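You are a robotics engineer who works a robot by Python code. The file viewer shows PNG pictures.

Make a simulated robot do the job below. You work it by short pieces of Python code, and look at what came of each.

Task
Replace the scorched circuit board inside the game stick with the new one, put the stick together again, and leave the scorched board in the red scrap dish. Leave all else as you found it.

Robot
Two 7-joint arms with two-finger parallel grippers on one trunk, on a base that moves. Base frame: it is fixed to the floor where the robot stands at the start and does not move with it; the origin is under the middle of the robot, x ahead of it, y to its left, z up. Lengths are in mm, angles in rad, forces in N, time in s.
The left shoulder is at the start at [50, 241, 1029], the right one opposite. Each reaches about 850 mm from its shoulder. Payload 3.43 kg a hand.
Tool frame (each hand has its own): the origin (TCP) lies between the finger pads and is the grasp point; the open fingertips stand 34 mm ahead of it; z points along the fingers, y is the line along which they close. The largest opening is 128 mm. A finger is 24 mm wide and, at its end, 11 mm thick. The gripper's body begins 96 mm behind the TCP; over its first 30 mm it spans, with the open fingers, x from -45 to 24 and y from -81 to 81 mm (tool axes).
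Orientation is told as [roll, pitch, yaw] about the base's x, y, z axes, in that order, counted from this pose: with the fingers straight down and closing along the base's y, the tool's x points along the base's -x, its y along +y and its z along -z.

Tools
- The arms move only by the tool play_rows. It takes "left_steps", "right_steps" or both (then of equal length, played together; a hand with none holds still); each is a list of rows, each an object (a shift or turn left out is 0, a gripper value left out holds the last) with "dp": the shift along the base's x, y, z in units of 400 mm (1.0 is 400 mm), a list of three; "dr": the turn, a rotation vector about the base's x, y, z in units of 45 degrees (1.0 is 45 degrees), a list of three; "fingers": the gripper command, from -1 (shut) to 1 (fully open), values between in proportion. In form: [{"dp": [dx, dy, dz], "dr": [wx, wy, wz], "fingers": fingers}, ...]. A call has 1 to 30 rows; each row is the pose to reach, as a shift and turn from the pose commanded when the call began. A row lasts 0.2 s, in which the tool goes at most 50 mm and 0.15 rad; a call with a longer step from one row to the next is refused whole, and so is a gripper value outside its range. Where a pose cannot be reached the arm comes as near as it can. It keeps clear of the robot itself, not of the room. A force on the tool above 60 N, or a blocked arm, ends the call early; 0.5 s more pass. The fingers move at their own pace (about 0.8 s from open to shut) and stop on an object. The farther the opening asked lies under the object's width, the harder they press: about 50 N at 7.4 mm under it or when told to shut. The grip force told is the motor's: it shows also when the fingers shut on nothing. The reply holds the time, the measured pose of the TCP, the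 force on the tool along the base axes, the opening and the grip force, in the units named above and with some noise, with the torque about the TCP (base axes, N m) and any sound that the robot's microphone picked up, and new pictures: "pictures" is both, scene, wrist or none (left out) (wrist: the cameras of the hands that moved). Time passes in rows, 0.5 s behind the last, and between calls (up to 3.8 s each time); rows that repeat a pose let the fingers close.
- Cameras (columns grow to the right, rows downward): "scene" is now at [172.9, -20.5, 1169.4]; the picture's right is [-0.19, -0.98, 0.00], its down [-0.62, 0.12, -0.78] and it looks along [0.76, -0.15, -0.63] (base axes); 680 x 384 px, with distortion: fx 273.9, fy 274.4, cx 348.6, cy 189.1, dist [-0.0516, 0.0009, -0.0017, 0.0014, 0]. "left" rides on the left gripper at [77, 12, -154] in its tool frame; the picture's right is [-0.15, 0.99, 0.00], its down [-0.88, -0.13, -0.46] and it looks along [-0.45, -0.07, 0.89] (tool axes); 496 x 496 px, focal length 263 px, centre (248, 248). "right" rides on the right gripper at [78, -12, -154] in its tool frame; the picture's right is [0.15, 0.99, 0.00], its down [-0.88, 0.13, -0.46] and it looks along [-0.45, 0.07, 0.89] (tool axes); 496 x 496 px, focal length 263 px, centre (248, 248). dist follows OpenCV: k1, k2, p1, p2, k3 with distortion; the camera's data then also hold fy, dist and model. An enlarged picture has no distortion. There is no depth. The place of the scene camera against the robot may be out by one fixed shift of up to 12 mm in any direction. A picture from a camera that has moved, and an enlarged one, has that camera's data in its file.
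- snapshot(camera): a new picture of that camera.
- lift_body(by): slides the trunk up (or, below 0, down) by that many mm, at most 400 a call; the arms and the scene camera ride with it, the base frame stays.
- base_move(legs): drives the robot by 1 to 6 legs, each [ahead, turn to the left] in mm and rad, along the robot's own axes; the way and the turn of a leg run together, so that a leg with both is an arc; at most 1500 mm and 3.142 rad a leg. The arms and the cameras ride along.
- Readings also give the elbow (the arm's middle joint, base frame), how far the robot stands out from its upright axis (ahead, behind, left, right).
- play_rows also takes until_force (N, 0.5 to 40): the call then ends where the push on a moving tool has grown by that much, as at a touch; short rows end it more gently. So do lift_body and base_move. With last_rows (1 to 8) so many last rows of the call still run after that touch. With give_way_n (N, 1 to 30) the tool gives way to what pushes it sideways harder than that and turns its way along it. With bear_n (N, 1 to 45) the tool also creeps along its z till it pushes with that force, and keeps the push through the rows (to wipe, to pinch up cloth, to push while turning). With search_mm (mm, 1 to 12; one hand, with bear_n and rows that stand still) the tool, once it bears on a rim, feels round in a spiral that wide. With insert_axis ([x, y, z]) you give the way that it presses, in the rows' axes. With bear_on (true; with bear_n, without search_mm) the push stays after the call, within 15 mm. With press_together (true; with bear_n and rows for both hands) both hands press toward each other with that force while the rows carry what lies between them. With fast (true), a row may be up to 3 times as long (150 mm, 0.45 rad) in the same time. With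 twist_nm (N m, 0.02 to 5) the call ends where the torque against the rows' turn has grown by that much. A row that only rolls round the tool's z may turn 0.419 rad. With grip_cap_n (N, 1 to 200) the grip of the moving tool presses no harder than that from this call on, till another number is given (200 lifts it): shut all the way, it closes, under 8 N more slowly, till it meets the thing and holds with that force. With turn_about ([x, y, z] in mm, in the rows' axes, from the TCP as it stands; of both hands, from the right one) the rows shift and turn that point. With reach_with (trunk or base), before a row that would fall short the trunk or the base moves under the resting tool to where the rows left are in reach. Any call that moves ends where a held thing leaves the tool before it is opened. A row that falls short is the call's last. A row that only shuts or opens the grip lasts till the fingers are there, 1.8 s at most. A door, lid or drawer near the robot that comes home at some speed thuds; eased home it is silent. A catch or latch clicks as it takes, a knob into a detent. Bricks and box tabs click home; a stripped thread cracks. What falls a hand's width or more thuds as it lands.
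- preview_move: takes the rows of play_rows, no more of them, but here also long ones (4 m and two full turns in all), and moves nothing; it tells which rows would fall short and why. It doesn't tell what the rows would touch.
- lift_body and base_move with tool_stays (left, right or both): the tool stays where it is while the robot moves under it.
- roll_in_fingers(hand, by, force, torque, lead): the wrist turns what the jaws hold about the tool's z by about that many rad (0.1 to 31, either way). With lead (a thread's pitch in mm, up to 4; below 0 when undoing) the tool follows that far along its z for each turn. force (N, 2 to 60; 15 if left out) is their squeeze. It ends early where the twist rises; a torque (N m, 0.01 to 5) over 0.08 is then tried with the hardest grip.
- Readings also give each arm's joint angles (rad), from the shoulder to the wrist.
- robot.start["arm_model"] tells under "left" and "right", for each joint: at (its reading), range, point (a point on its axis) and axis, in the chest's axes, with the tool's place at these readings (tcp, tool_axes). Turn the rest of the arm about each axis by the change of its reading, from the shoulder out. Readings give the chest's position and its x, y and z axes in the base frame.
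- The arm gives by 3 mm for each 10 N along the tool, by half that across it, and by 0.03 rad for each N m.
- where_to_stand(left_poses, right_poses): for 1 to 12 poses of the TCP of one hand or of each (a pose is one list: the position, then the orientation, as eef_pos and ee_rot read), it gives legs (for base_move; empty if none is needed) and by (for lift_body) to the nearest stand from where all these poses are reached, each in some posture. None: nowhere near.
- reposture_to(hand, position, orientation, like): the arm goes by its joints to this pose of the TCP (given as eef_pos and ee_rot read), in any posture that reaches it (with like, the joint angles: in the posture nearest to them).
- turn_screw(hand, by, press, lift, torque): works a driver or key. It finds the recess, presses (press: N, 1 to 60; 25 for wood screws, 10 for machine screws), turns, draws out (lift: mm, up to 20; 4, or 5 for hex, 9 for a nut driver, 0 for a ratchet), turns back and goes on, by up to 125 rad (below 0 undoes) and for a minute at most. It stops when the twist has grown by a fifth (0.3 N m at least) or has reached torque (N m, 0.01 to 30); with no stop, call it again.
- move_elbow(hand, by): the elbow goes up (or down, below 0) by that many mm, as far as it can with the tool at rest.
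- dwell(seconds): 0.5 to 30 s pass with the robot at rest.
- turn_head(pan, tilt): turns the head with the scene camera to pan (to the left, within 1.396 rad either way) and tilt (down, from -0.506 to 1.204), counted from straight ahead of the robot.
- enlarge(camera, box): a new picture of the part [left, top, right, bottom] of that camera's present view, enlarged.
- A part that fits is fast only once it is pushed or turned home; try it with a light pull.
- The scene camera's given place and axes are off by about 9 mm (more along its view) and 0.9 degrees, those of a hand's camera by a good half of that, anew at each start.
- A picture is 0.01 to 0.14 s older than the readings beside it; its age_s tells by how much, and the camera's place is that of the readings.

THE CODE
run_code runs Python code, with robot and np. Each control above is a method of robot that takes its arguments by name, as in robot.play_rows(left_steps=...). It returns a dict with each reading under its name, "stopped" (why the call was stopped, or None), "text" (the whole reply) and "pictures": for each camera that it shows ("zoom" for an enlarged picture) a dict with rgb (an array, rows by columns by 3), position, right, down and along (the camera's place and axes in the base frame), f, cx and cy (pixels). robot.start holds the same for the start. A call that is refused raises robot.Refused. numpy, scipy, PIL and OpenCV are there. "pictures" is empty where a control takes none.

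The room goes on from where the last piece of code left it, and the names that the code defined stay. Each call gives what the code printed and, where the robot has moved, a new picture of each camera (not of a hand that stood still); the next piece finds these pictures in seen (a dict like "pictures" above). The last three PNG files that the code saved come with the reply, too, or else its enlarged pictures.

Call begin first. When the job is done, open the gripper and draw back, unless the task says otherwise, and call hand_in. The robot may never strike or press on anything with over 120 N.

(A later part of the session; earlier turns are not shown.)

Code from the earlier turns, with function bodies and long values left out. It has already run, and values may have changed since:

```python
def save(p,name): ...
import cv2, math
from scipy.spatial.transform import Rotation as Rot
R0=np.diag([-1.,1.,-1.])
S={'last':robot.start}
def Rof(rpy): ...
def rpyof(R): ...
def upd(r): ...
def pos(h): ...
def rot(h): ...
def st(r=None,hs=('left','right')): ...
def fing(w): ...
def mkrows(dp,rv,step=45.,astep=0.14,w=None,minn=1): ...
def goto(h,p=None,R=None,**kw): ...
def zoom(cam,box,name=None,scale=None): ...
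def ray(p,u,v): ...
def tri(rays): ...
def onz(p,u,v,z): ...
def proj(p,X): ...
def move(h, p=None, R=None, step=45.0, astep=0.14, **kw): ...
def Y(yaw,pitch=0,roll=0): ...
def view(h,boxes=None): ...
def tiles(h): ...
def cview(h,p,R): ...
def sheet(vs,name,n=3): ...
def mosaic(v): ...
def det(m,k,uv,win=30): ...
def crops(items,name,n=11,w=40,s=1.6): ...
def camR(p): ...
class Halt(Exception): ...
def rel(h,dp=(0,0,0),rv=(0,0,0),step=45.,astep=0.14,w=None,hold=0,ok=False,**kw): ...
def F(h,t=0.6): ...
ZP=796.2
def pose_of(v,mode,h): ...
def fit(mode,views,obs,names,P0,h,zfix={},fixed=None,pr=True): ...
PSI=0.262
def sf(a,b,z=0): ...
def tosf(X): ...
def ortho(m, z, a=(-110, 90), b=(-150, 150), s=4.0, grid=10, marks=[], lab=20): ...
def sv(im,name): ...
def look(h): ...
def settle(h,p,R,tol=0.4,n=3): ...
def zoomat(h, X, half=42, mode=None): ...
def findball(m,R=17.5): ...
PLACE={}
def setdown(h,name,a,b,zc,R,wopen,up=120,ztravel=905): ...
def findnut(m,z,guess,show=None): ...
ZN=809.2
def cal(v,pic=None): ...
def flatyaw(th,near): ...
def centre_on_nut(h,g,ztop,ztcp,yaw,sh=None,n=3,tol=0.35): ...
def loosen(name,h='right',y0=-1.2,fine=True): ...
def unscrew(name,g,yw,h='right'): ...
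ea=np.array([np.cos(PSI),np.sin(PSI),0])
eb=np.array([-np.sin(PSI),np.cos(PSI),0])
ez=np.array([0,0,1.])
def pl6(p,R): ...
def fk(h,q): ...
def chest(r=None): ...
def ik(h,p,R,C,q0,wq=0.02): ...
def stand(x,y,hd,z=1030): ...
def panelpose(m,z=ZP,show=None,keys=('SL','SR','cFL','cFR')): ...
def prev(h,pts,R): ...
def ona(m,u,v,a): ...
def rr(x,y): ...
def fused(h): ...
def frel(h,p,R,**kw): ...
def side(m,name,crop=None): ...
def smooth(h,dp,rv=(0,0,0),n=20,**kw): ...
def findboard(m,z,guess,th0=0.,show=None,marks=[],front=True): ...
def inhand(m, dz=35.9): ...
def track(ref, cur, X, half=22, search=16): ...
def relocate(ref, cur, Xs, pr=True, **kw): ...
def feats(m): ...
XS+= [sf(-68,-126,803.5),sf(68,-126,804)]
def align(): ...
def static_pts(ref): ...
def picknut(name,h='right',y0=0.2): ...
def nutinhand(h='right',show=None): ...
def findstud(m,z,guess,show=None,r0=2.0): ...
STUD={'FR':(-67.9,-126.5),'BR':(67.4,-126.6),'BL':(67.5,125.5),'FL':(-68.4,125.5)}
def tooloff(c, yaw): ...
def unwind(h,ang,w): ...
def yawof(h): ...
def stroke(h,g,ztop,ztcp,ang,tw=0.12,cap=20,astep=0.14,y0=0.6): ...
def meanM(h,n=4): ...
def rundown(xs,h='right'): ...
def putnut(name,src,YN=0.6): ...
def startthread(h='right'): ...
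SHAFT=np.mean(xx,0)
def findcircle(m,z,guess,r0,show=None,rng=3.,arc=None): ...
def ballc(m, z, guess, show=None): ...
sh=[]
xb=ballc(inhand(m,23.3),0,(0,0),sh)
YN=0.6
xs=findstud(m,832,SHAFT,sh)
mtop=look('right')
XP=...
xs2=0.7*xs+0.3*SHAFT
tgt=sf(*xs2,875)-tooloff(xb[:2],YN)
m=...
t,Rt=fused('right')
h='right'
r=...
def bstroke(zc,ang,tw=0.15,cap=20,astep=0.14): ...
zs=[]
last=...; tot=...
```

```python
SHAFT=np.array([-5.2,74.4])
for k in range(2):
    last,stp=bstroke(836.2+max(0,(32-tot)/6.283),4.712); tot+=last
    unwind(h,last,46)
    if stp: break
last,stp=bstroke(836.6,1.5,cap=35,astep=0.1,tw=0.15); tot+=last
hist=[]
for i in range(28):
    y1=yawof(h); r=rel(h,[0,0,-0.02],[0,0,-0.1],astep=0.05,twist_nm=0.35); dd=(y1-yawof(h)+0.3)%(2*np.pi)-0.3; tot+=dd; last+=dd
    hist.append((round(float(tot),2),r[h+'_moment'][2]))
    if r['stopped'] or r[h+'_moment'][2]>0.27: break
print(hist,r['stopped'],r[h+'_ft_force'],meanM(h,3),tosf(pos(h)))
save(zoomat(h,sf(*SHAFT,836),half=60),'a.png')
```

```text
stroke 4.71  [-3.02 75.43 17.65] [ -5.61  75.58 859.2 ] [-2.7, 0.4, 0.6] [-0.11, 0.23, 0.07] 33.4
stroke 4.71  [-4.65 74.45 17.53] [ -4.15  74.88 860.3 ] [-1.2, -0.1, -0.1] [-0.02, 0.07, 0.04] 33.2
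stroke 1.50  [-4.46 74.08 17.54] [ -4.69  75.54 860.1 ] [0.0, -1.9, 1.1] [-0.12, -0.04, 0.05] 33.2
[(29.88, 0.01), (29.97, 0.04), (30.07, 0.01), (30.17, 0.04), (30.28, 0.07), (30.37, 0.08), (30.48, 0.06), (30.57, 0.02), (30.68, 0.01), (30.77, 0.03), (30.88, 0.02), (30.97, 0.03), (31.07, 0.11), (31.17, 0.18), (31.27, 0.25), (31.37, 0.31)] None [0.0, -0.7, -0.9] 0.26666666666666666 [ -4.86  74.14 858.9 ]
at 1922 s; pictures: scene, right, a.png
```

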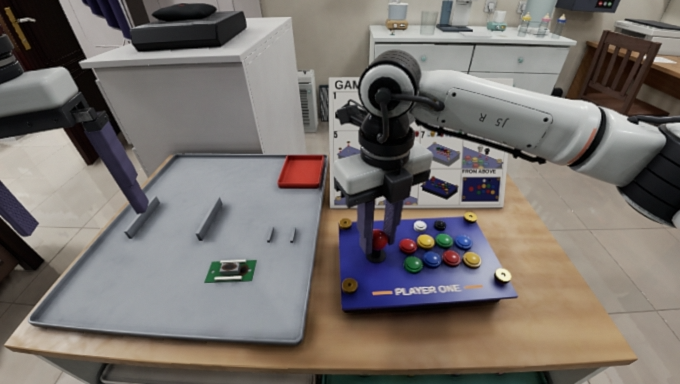

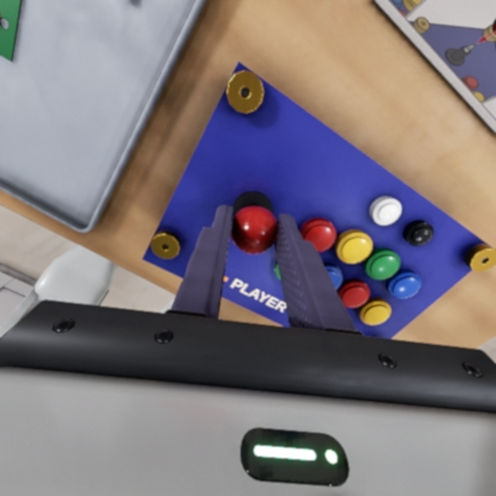

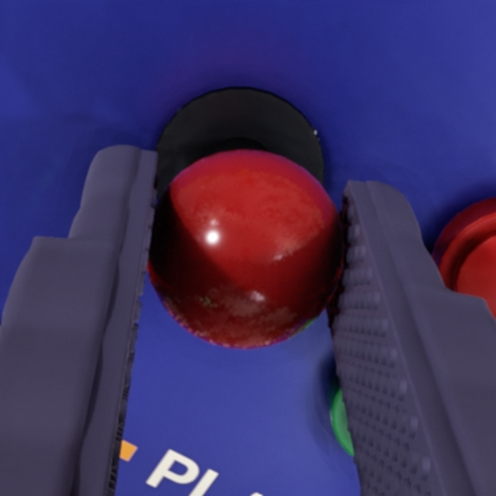

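```python
for i in range(2):
    r=rel(h,[0,0,-0.01],[0,0,-0.07],astep=0.035,twist_nm=0.35); print(r[h+'_moment'],r[h+'_ft_force'],r['stopped'],[l for l in r['text'].split('\n') if 'sound' in l])
r=rel(h,[0,0,0],[0,0,0.012])
r=rel(h,w=50,hold=4); r=rel(h,[0,0,85],step=12)
y=yawof(h); y=y-2*np.pi if y>1.2 else y
r=unwind(h,0.2-y,128)
r=move(h,sf(-20,0,945),Y(0.28)); mf=look(h); save(mf,'a.png')
print(panelpose(mf)); 
for nm in STUD: print(nm,findnut(mf,ZN,sf(*STUD[nm],ZN)))
print(ballc(mf,836.2,SHAFT))
r=move(h,[640,-380,990],Y(0.2))
zoom('scene',[325,195,530,320],'b.png',1.5)
```

```text
[-0.16, -0.04, 0.28] [0.9, -1.3, -0.1] None []
[-0.09, -0.01, 0.57] [1.1, -1.2, -0.8] None []
{'SL': array([-0.55, -1.19]), 'SR': array([-0.94, -0.82]), 'cFL': array([-0.3 , -1.14]), 'cFR': array([-1.03, -0.54])}
FR {'hole': array([ -68.37, -126.99]), 'hr': np.float64(2.8034034832463544), 'c': array([ -68.38, -126.9 ]), 'th': np.float64(0.3306958768762526), 'r': np.float64(12.147983514118884)}
BR {'hole': array([  67.4, -126.6]), 'hr': None, 'c': array([  67.37, -126.44]), 'th': np.float64(0.2550729330259597), 'r': np.float64(11.896475041410792)}
BL {'hole': array([ 67.49, 124.51]), 'hr': np.float64(2.4830752093684207), 'c': array([ 67.21, 124.41]), 'th': np.float64(0.33924635785854496), 'r': np.float64(12.271963004419387)}
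FL {'hole': array([-68.41, 124.39]), 'hr': np.float64(2.82320377409108), 'c': array([-68.43, 124.31]), 'th': np.float64(0.14187894024583908), 'r': np.float64(12.185058262897911)}
[-4.23 73.99 17.58]
at 1937 s; pictures: scene, right, a.png, b.png
```

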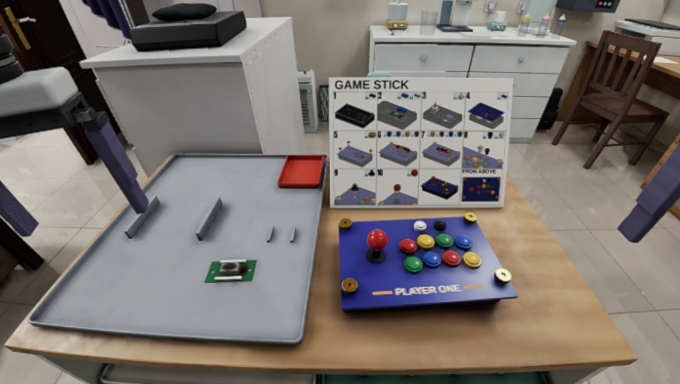

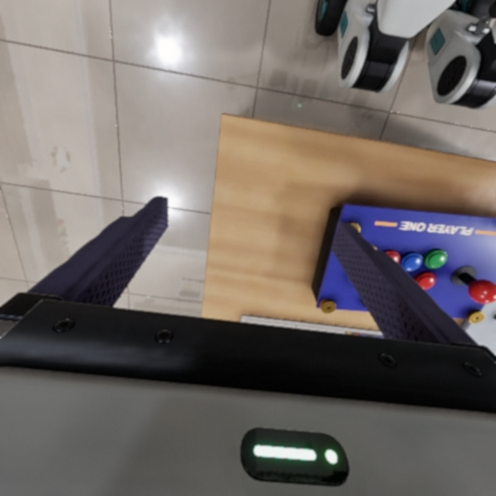

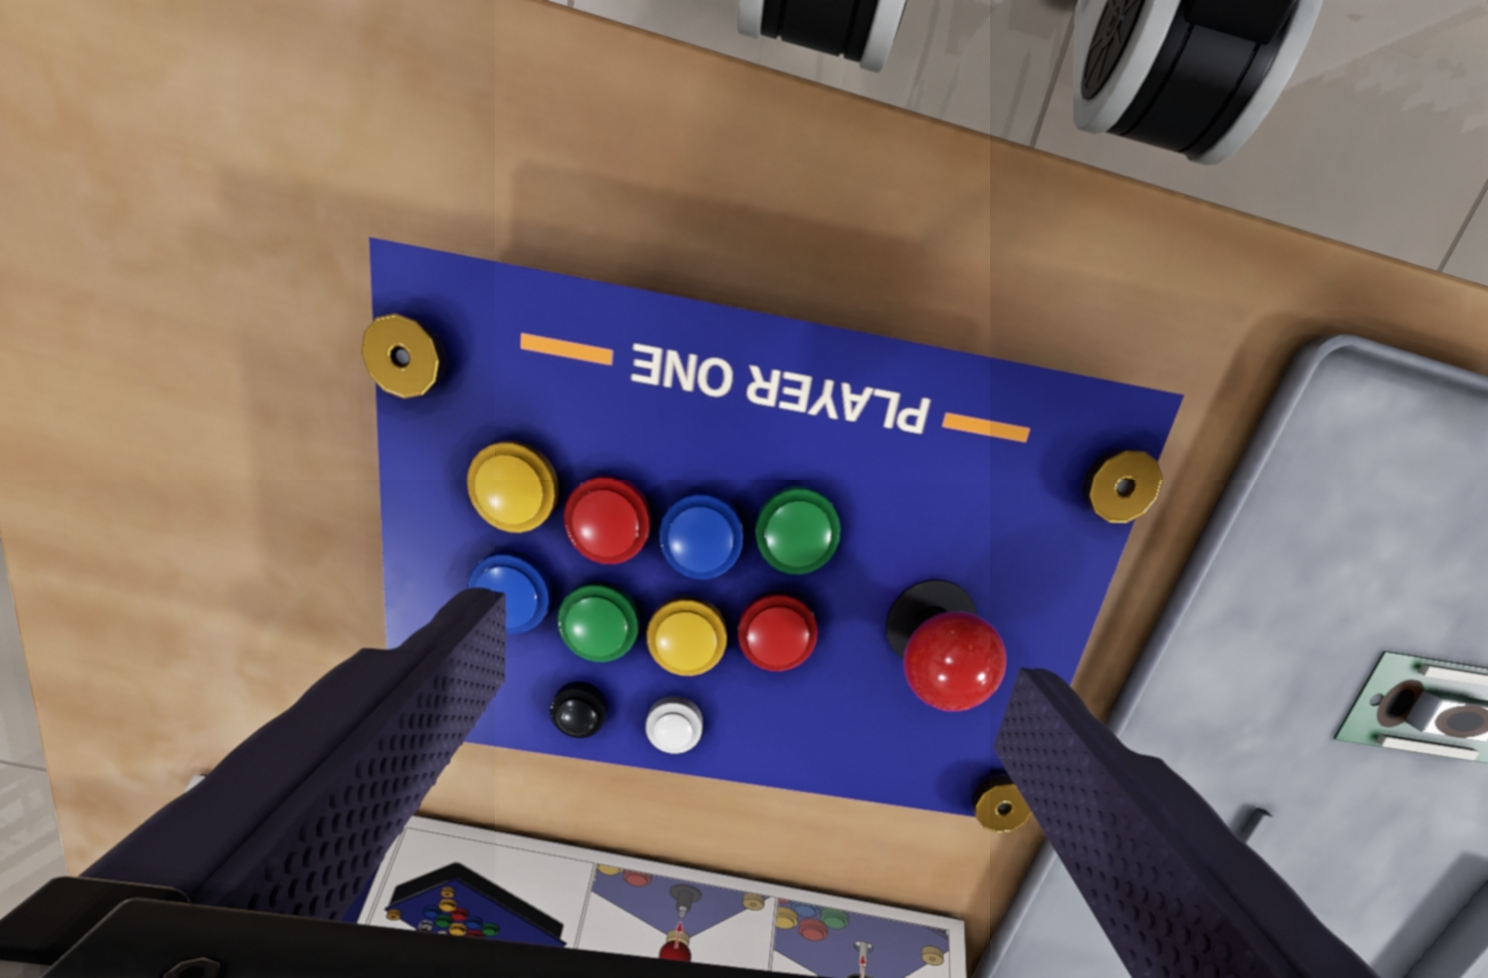

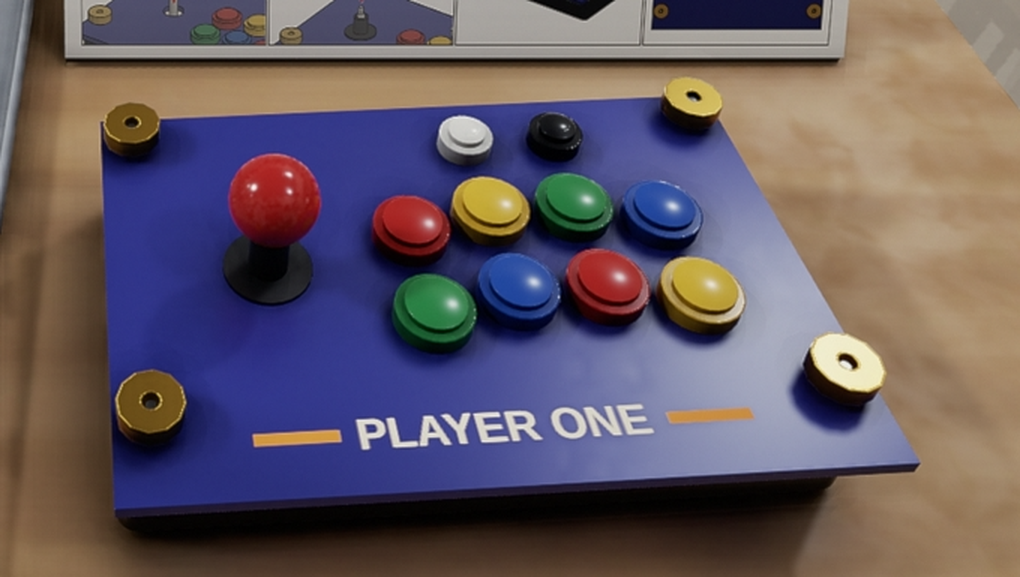

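```python
def YP(yaw,pitch): return Rot.from_euler('z',yaw).as_matrix()@Rot.from_euler('y',-pitch).as_matrix()@R0
r=move('left',sf(130,330,920),YP(0.1,0.35)); md1=look('left'); print(r['left_joint angles'])
r=move('left',sf(120,420,900),YP(-0.5,0.35)); md2=look('left'); print(r['left_joint angles'])
save(md1,'a.png'); save(md2,'b.png')
```

```text
[1.836, 0.724, -1.672, 1.545, 1.543, -1.388, 0.714]
[1.721, 0.974, -1.576, 1.459, 1.726, -1.353, -0.229]
at 1941 s; pictures: scene, left, a.png, b.png
```

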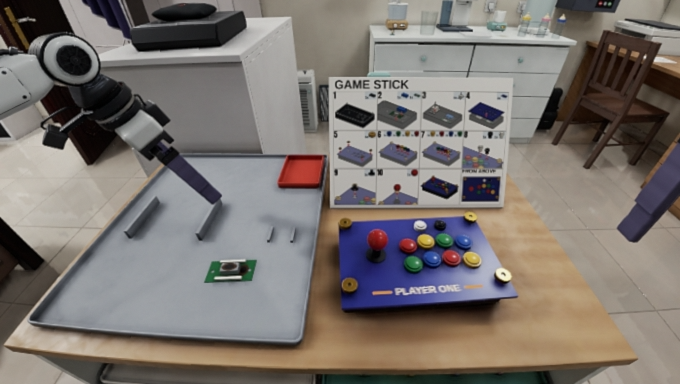

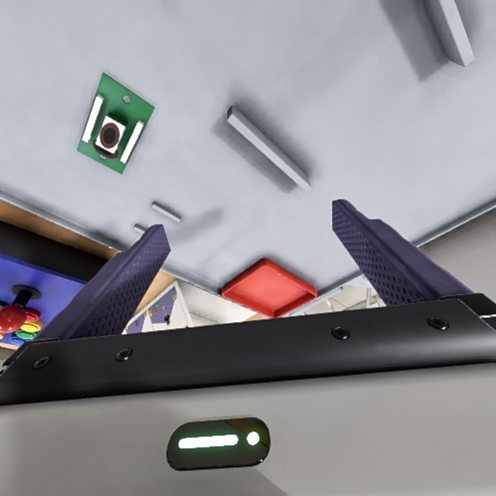

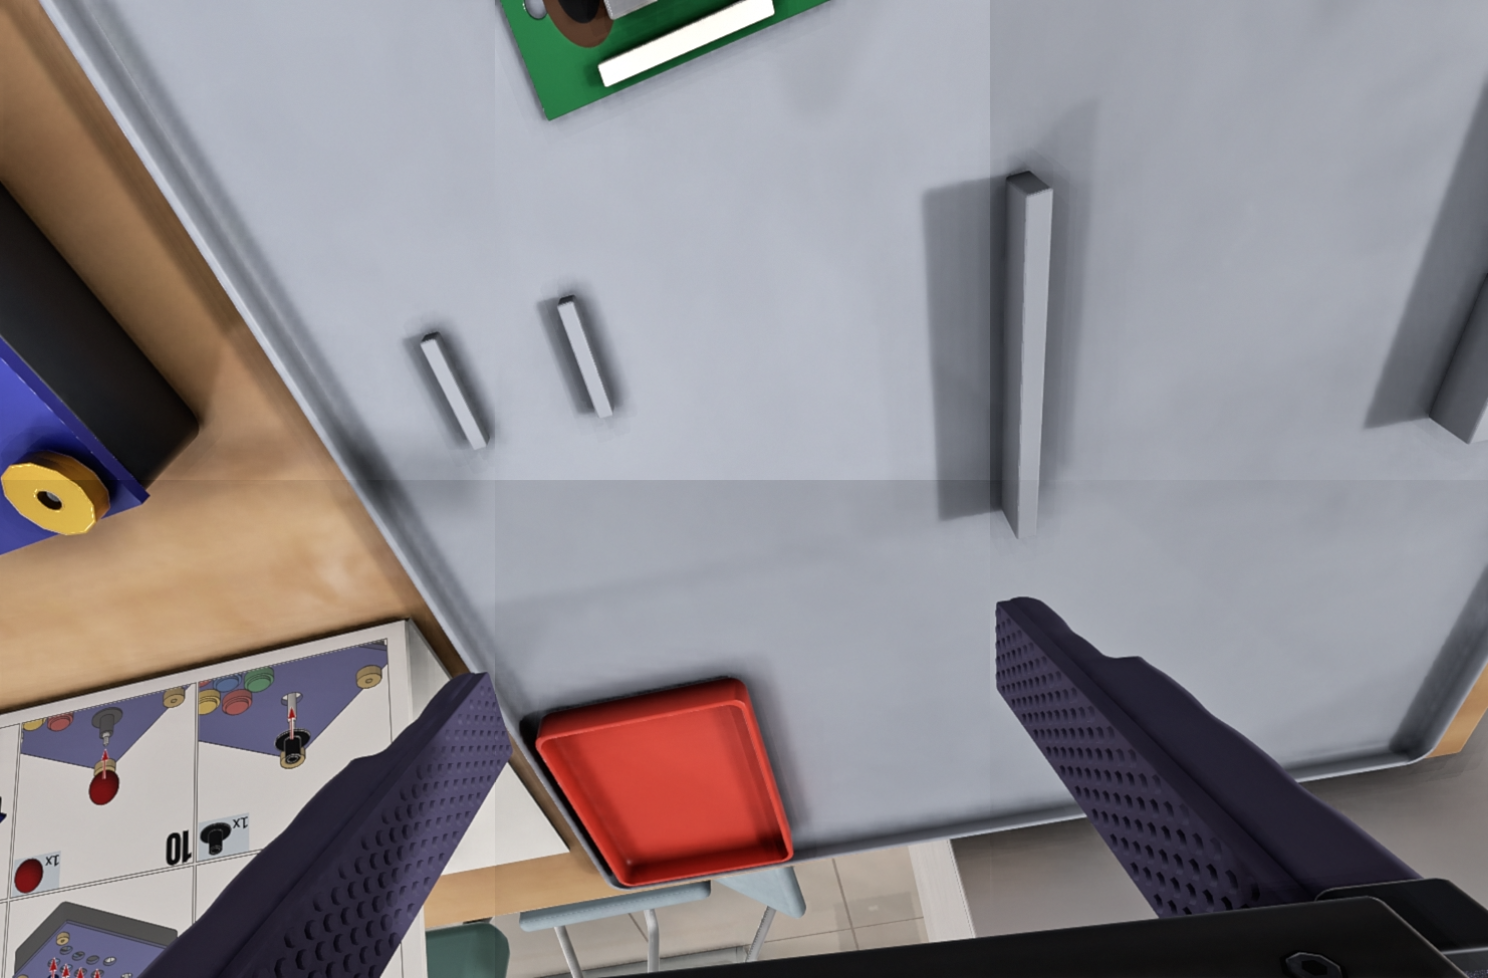

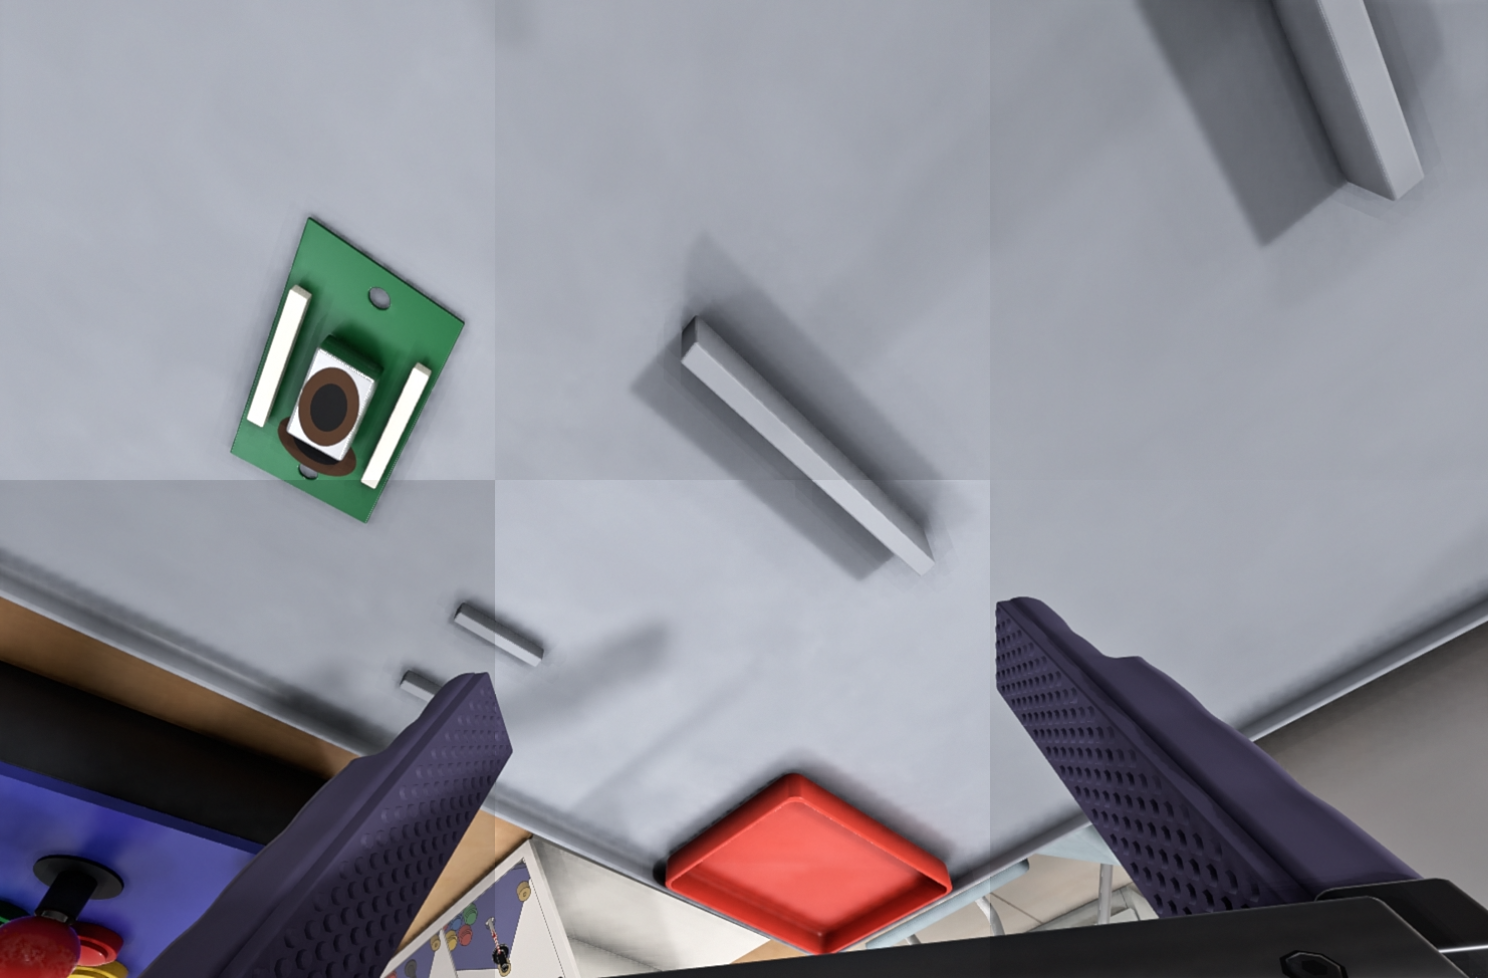

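```python
D={}
for k,(q1,q2) in dict(FL=((746,701),(797,795)),FR=((538,743),(665,890)),BL=((793,860),(953,890)),sheetB=((408,621),(528,839)),sheetBack=((568,850),(772,935))).items():
    X,e=tri([ray(md1,*q1),ray(md2,*q2)]); D[k]=tosf(X); print(k,tosf(X),e)
sv(ortho(md1,760,a=(180,420),b=(130,380),s=3,grid=10,lab=20),'a.png')
DC=(D['FR']+D['BL'])/2; print('centre',DC,sf(*DC))
A=np.array(XS[:-2]); print('sheet pts',np.array([tosf(x) for x in A]).min(0),np.array([tosf(x) for x in A]).max(0))
for C in [chest(),stand(205,-71,0.0),stand(205,-71,-0.3),stand(215,-20,-0.3),stand(215,-20,-0.6)]:
    out=[]
    for pit in (0,0.2,0.35,0.5):
        q,e,mg,pts=ik('left',sf(DC[0],DC[1],790),YP(0.2,pit),C,np.array(S['last']['left_joint angles']),0.05); out.append((pit,round(float(e),2),round(float(q[3]),2)))
    print(C[0],out)
```

```text
FL [262.91 294.24 766.18] [0.16, 0.16]
FR [252.48 189.41 771.06] [0.99, 0.99]
BL [397.99 281.75 767.99] [0.18, 0.18]
sheetB [178.64 159.86 749.32] [0.1, 0.1]
sheetBack [379.1  137.69 737.42] [0.11, 0.11]
centre [325.23 235.58 769.52] [944.82 226.83 769.52]
sheet pts [ 218.98 -218.31  852.13] [ 319.9   140.27 1306.5 ]
[ 208.1  -71.6 1053.1] [(0, 10.25, 0.13), (0.2, 6.7, 0.13), (0.35, 4.12, 0.13), (0.5, 1.66, 0.13)]
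[ 205  -71 1030] [(0, 6.36, 0.13), (0.2, 2.73, 0.13), (0.35, 0.06, 0.14), (0.5, 0.0, 0.76)]
[ 205  -71 1030] [(0, 1.17, 0.13), (0.2, 0.0, 0.78), (0.35, 0.0, 1.07), (0.5, 0.0, 1.27)]
[ 215  -20 1030] [(0, 0.02, 0.15), (0.2, 0.0, 0.91), (0.35, 0.0, 1.16), (0.5, 0.0, 1.35)]
[ 215  -20 1030] [(0, 0.0, 0.98), (0.2, 0.0, 1.29), (0.35, 0.0, 1.48), (0.5, 0.0, 1.64)]
at 1941 s; pictures: a.png
```

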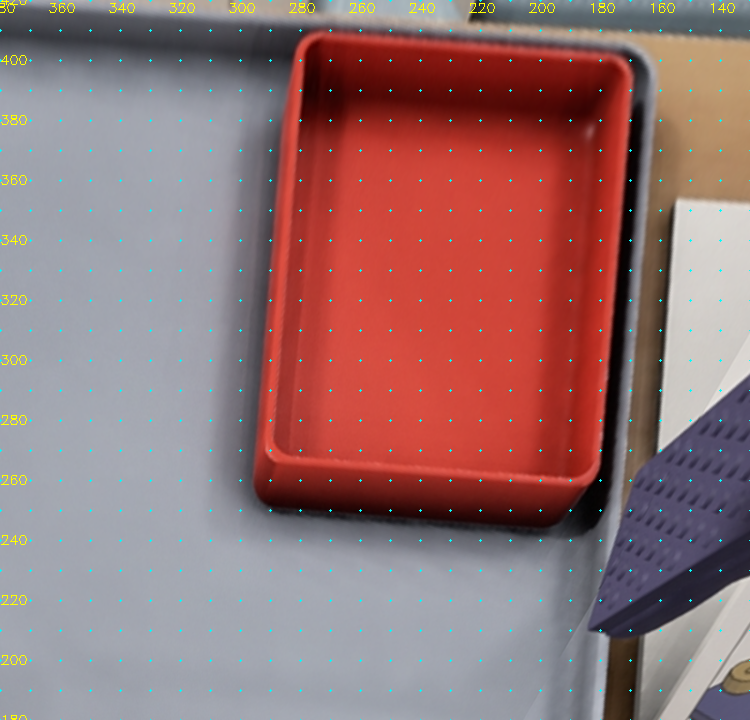

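```python
go=tosf(PLACE['old'][0])[:2]+[-1.4,0]
r=move('left',sf(*go,900),Y(PSI),w=42)
r=move('left',sf(*go,805),Y(PSI),step=20)
m=zoomat('left',sf(*go,748),half=83); f=findboard(m,747.5,go); print(f,tosf(m['tcp']))
r=rel('left',sf(f['c'][0]+1,f['c'][1],783.5)-m['tcp'],Rot.from_matrix(Y(PSI+f['th'])@m['Rt'].T).as_rotvec(),step=1.2,until_force=2.5); print(r['stopped'])
sh=[]; m=zoomat('left',sf(*go,748),half=83); f=findboard(m,747.5,go,show=sh); print(f,tosf(m['tcp']))
r=rel('left',w=0,grip_cap_n=25,hold=5); st(hs=['left'])
r=rel('left',[0,0,15],step=3); r=rel('left',[0,0,150],step=25)
print(findboard(inhand(zoomat('left',pos('left')-[0,0,36],half=83)),0,(0,0),show=sh))
sv(np.vstack(sh),'a.png')
```

```text
{'c': array([ 10.35, 349.72]), 'th': 0.0034, 'scale': 0.9914, 'c3': array([ 11.02, 349.59, 745.64])} [ 12.47 351.16 805.07]
None
{'c': array([  9.89, 350.59]), 'th': 0.0032, 'scale': 0.9916, 'c3': array([ 10.55, 350.49, 745.88])} [ 11.11 349.47 782.8 ]
left p [611.5, 254.5, 782.3] rpy [0.001, 0.0, 0.262] F [0.8, 0.1, -0.9] M [-0.01, 0.04, 0.02] w 33.0 g 23.0
t 1951.1 stopped None ["left joints allow a turn about the tool's z of: [3.84, -1.92]"]
{'c': array([-1.04, -0.25]), 'th': 0.0017, 'scale': 0.9928, 'c3': array([-0.48, -0.35, -1.39])}
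at 1955 s; pictures: scene, left, a.png
```

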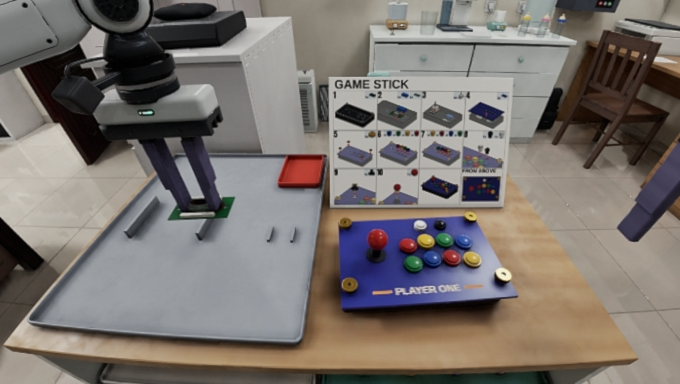

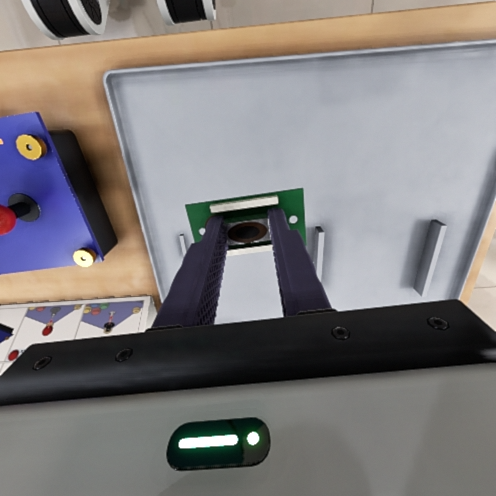

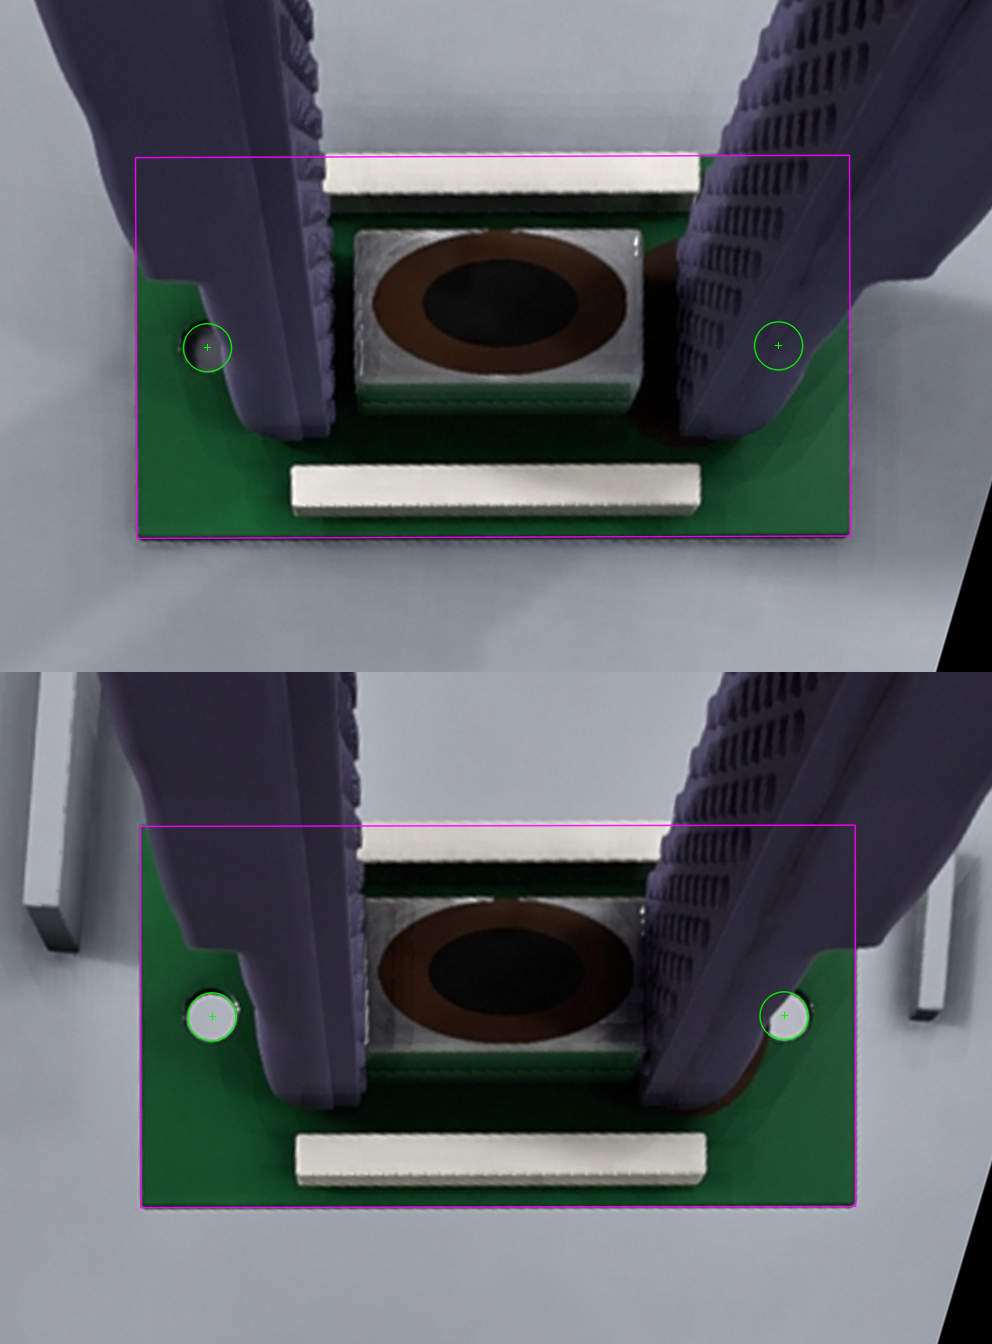

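```python
c,Rc=chest(); p=c+Rc@np.array([370,400,0]); p[2]=950
r=move('left',p,Y(PSI),step=25)
r=upd(robot.base_move(legs=[[0,-0.78]])); print(r['robot x, y, heading'],r['stopped'],r['chest position']); st()
r=upd(robot.turn_head(pan=0.85,tilt=0.62))
YD=0.205-np.pi/2
print(prev('left',[(sf(150,300,900),Y(YD)),(sf(320,290,850),Y(YD)),(sf(320,238,840),Y(YD)),(sf(320,238,785),Y(YD))],None))
```

```text
[207.3, -72.6, -0.571] None [204.9, -70.5, 1052.1]
left p [733.6, 66.1, 949.5] rpy [-0.003, -0.002, -0.519] F [0.3, 0.0, -0.2] M [0.02, -0.03, -0.01] w 33.0 g 23.8
right p [295.7, -593.6, 990.5] rpy [-0.001, 0.001, -0.584] F [-0.4, 0.5, 0.3] M [-0.02, 0.0, -0.02] w 128.0 g 0.1
t 1959.2 stopped None []
every row is in reach
at 1961 s; pictures: scene, right, left
```

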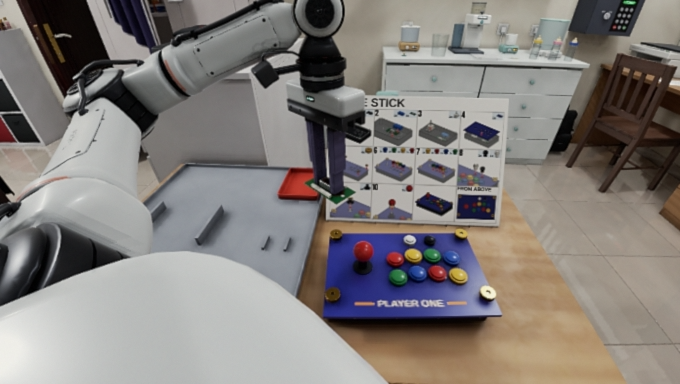

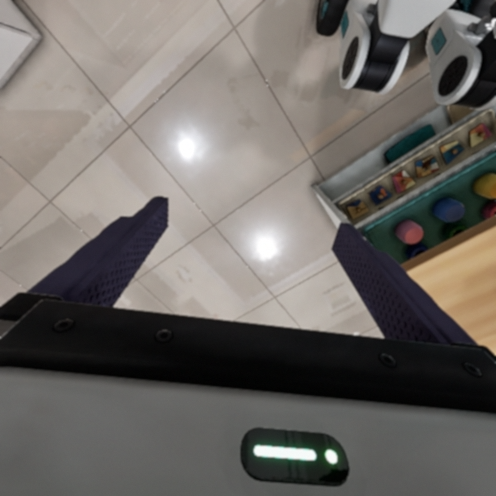

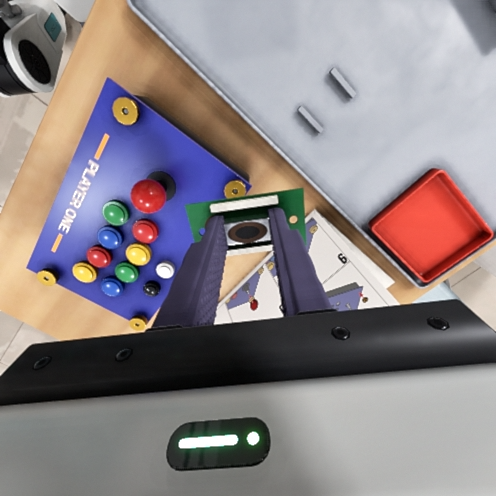

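```python
r=move('left',sf(100,300,930),Y(YD),step=25)
r=move('left',sf(318,300,850),Y(YD),step=20); print(r['left_joint angles'],r['left_elbow'])
m=look('left'); sv(ortho(m,766,a=(220,430),b=(120,380),s=3.5,grid=10,lab=20),'a.png')
r=move('left',sf(322,240,835),Y(YD),step=4,until_force=3); print(r['stopped'],r['left_joint angles'])
m=look('left'); sv(ortho(m,766,a=(220,430),b=(120,380),s=3.5,grid=10,lab=20),'b.png'); print(tosf(m['tcp']))
```

```text
[1.676, 1.299, -1.59, 0.826, 1.538, -1.651, -1.267] [623.4, 295.1, 1062.5]
None [1.623, 1.189, -1.573, 0.815, 1.555, -1.62, -1.175]
[322.7  238.33 836.93]
at 1970 s; pictures: scene, left, a.png, b.png
```

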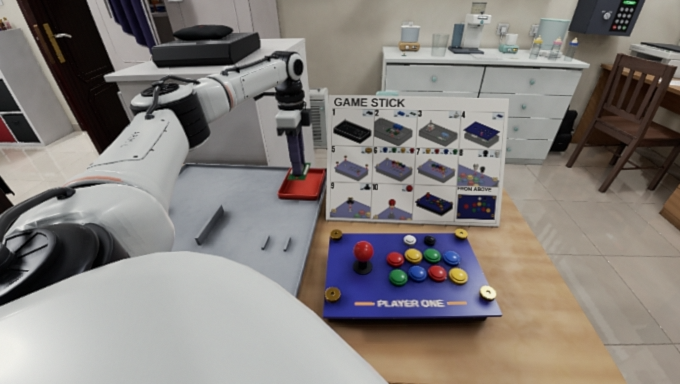

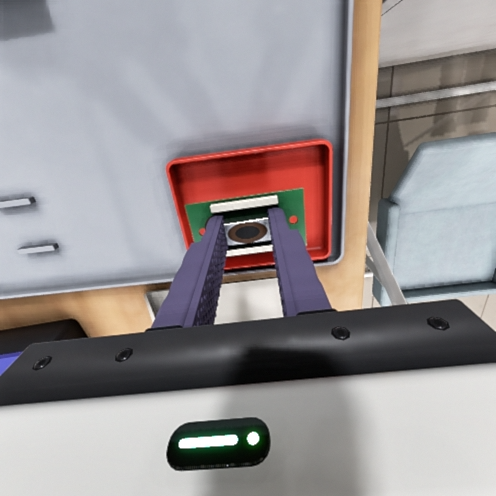

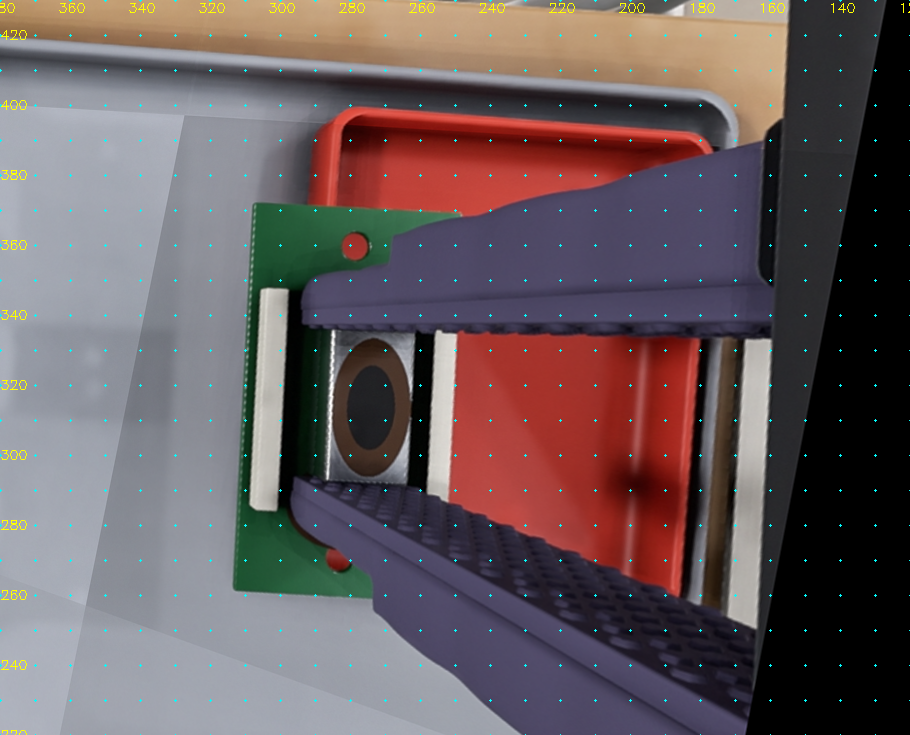

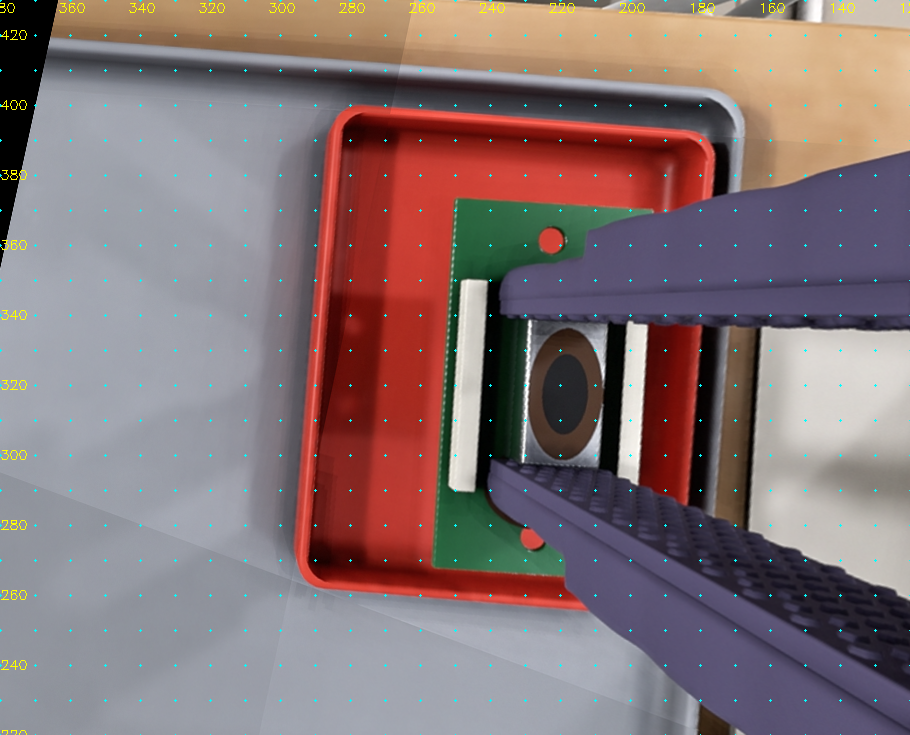

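```python
r=rel('left',3*ea-1*eb-35*ez,step=3,until_force=2.5); print(r['stopped'],tosf(pos('left')))
if r['stopped']: raise Halt('early')
r=rel('left',[0,0,-24],step=0.8,until_force=2.5); print(r['stopped'] is not None,tosf(pos('left')),F('left')[0])
if not r['stopped'] or pos('left')[2]>792: raise Halt('check')
r=rel('left',w=48,hold=4)
r=rel('left',[0,0,60],step=6)
r=move('left',sf(322,265,880),Y(YD),step=10,w=70)
m=look('left'); save(m,'a.png')
```

```text
None [325.83 237.87 801.2 ]
True [327.09 237.95 787.1 ] [0.1 1.2 1. ]
at 1984 s; pictures: scene, left, a.png
```

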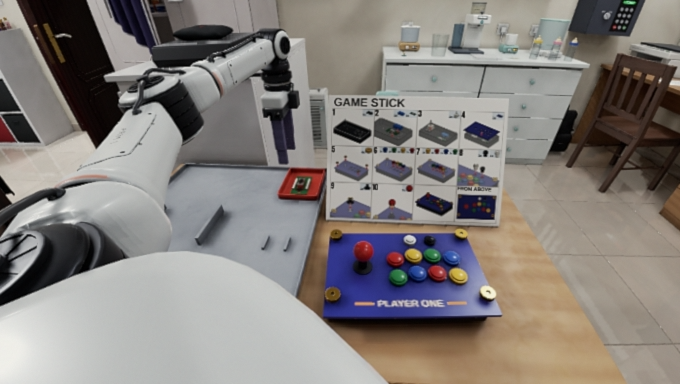

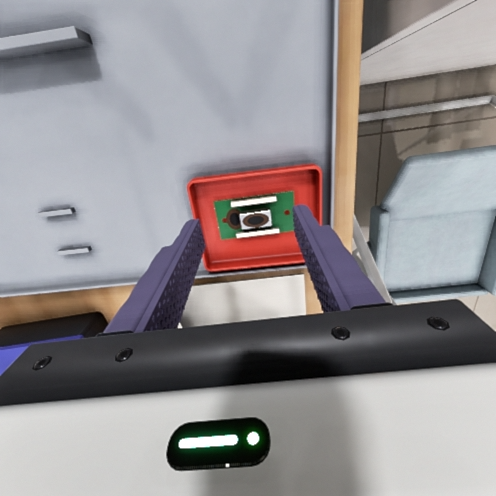

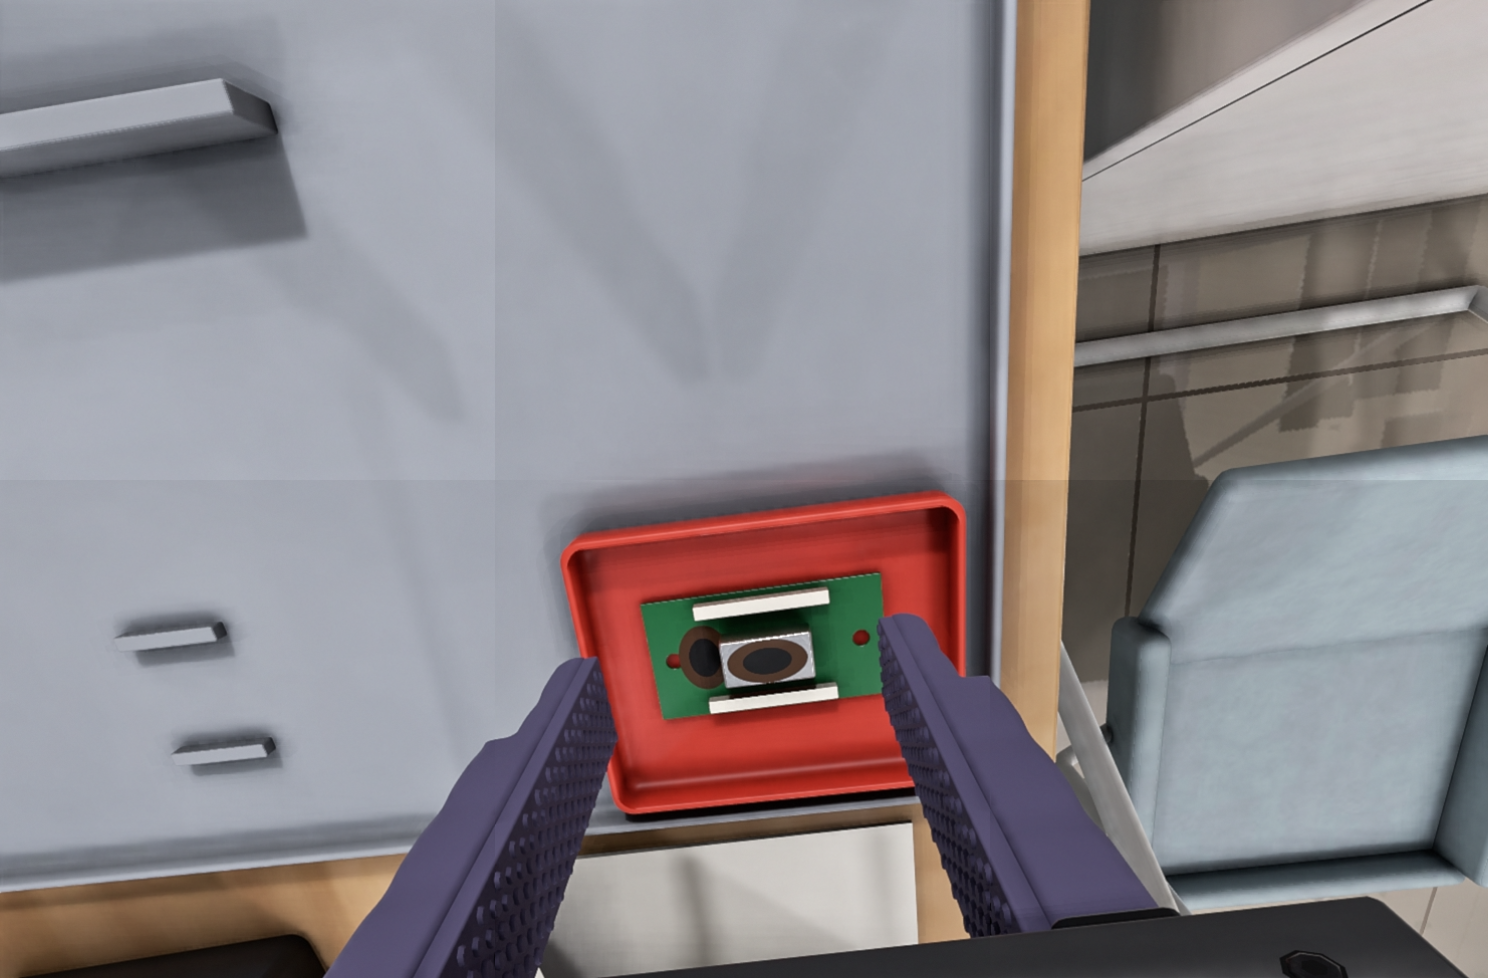

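```python
r=move('left',sf(300,320,910),Y(YD),step=20)
r=move('left',sf(40,260,1000),Y(-0.5),step=35,w=128)
r=upd(robot.base_move(legs=[[0,0.78],[-130,0]])); print(r['robot x, y, heading'],r['stopped'])
r=upd(robot.turn_head(pan=0.0,tilt=0.66)); st()
sc=r['pictures']['scene']
q=proj(sc,sf(-10,0,800)); zoom('scene',[q[0]-90,q[1]-55,q[0]+90,q[1]+55],'a.png',1.5)
q=proj(sc,sf(326,237,750)); zoom('scene',[q[0]-45,q[1]-28,q[0]+45,q[1]+28],'b.png')
```

```text
[85.8, -100.5, 0.219] None
left p [225.2, 400.0, 997.5] rpy [-0.003, -0.004, 0.287] F [0.2, 0.1, 0.1] M [-0.01, -0.01, -0.03] w 128.0 g 0.1
right p [515.8, -405.8, 988.8] rpy [-0.002, 0.002, 0.205] F [-0.3, -1.2, 0.0] M [-0.01, 0.02, 0.0] w 128.0 g 0.2
t 1993.1 stopped None []
at 1993 s; pictures: scene, right, left, a.png, b.png
```

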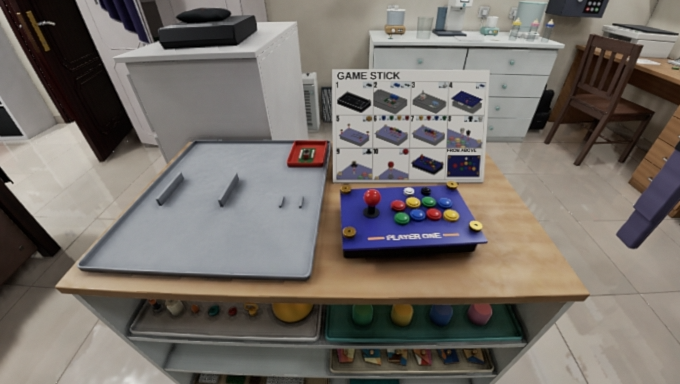

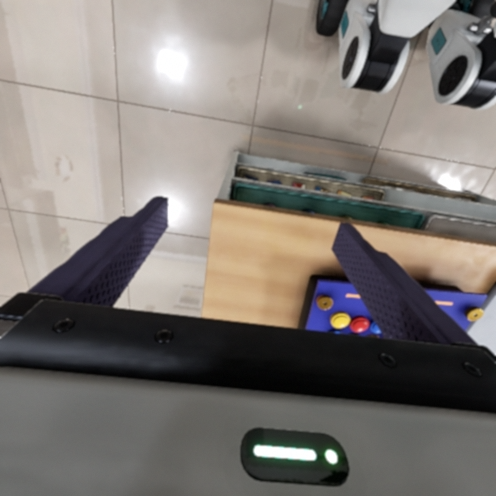

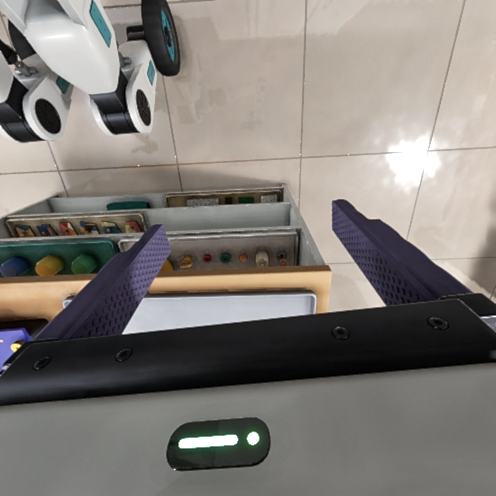

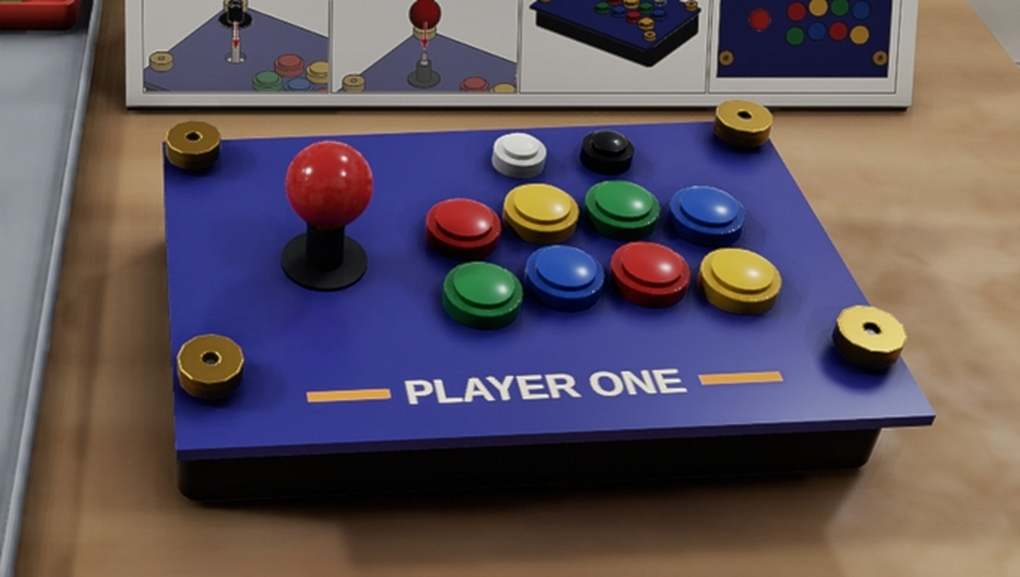

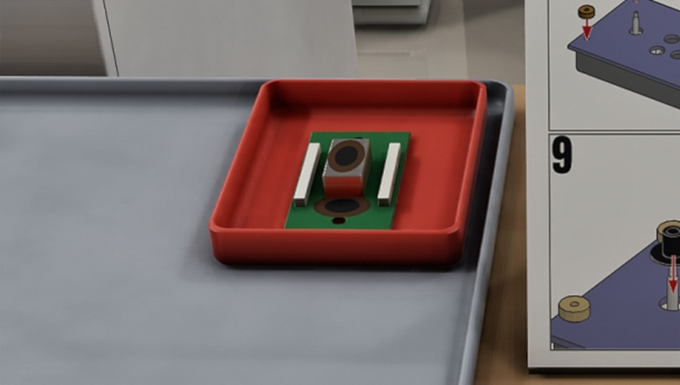

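Request:
hand_in()

```text
Handed in.
```

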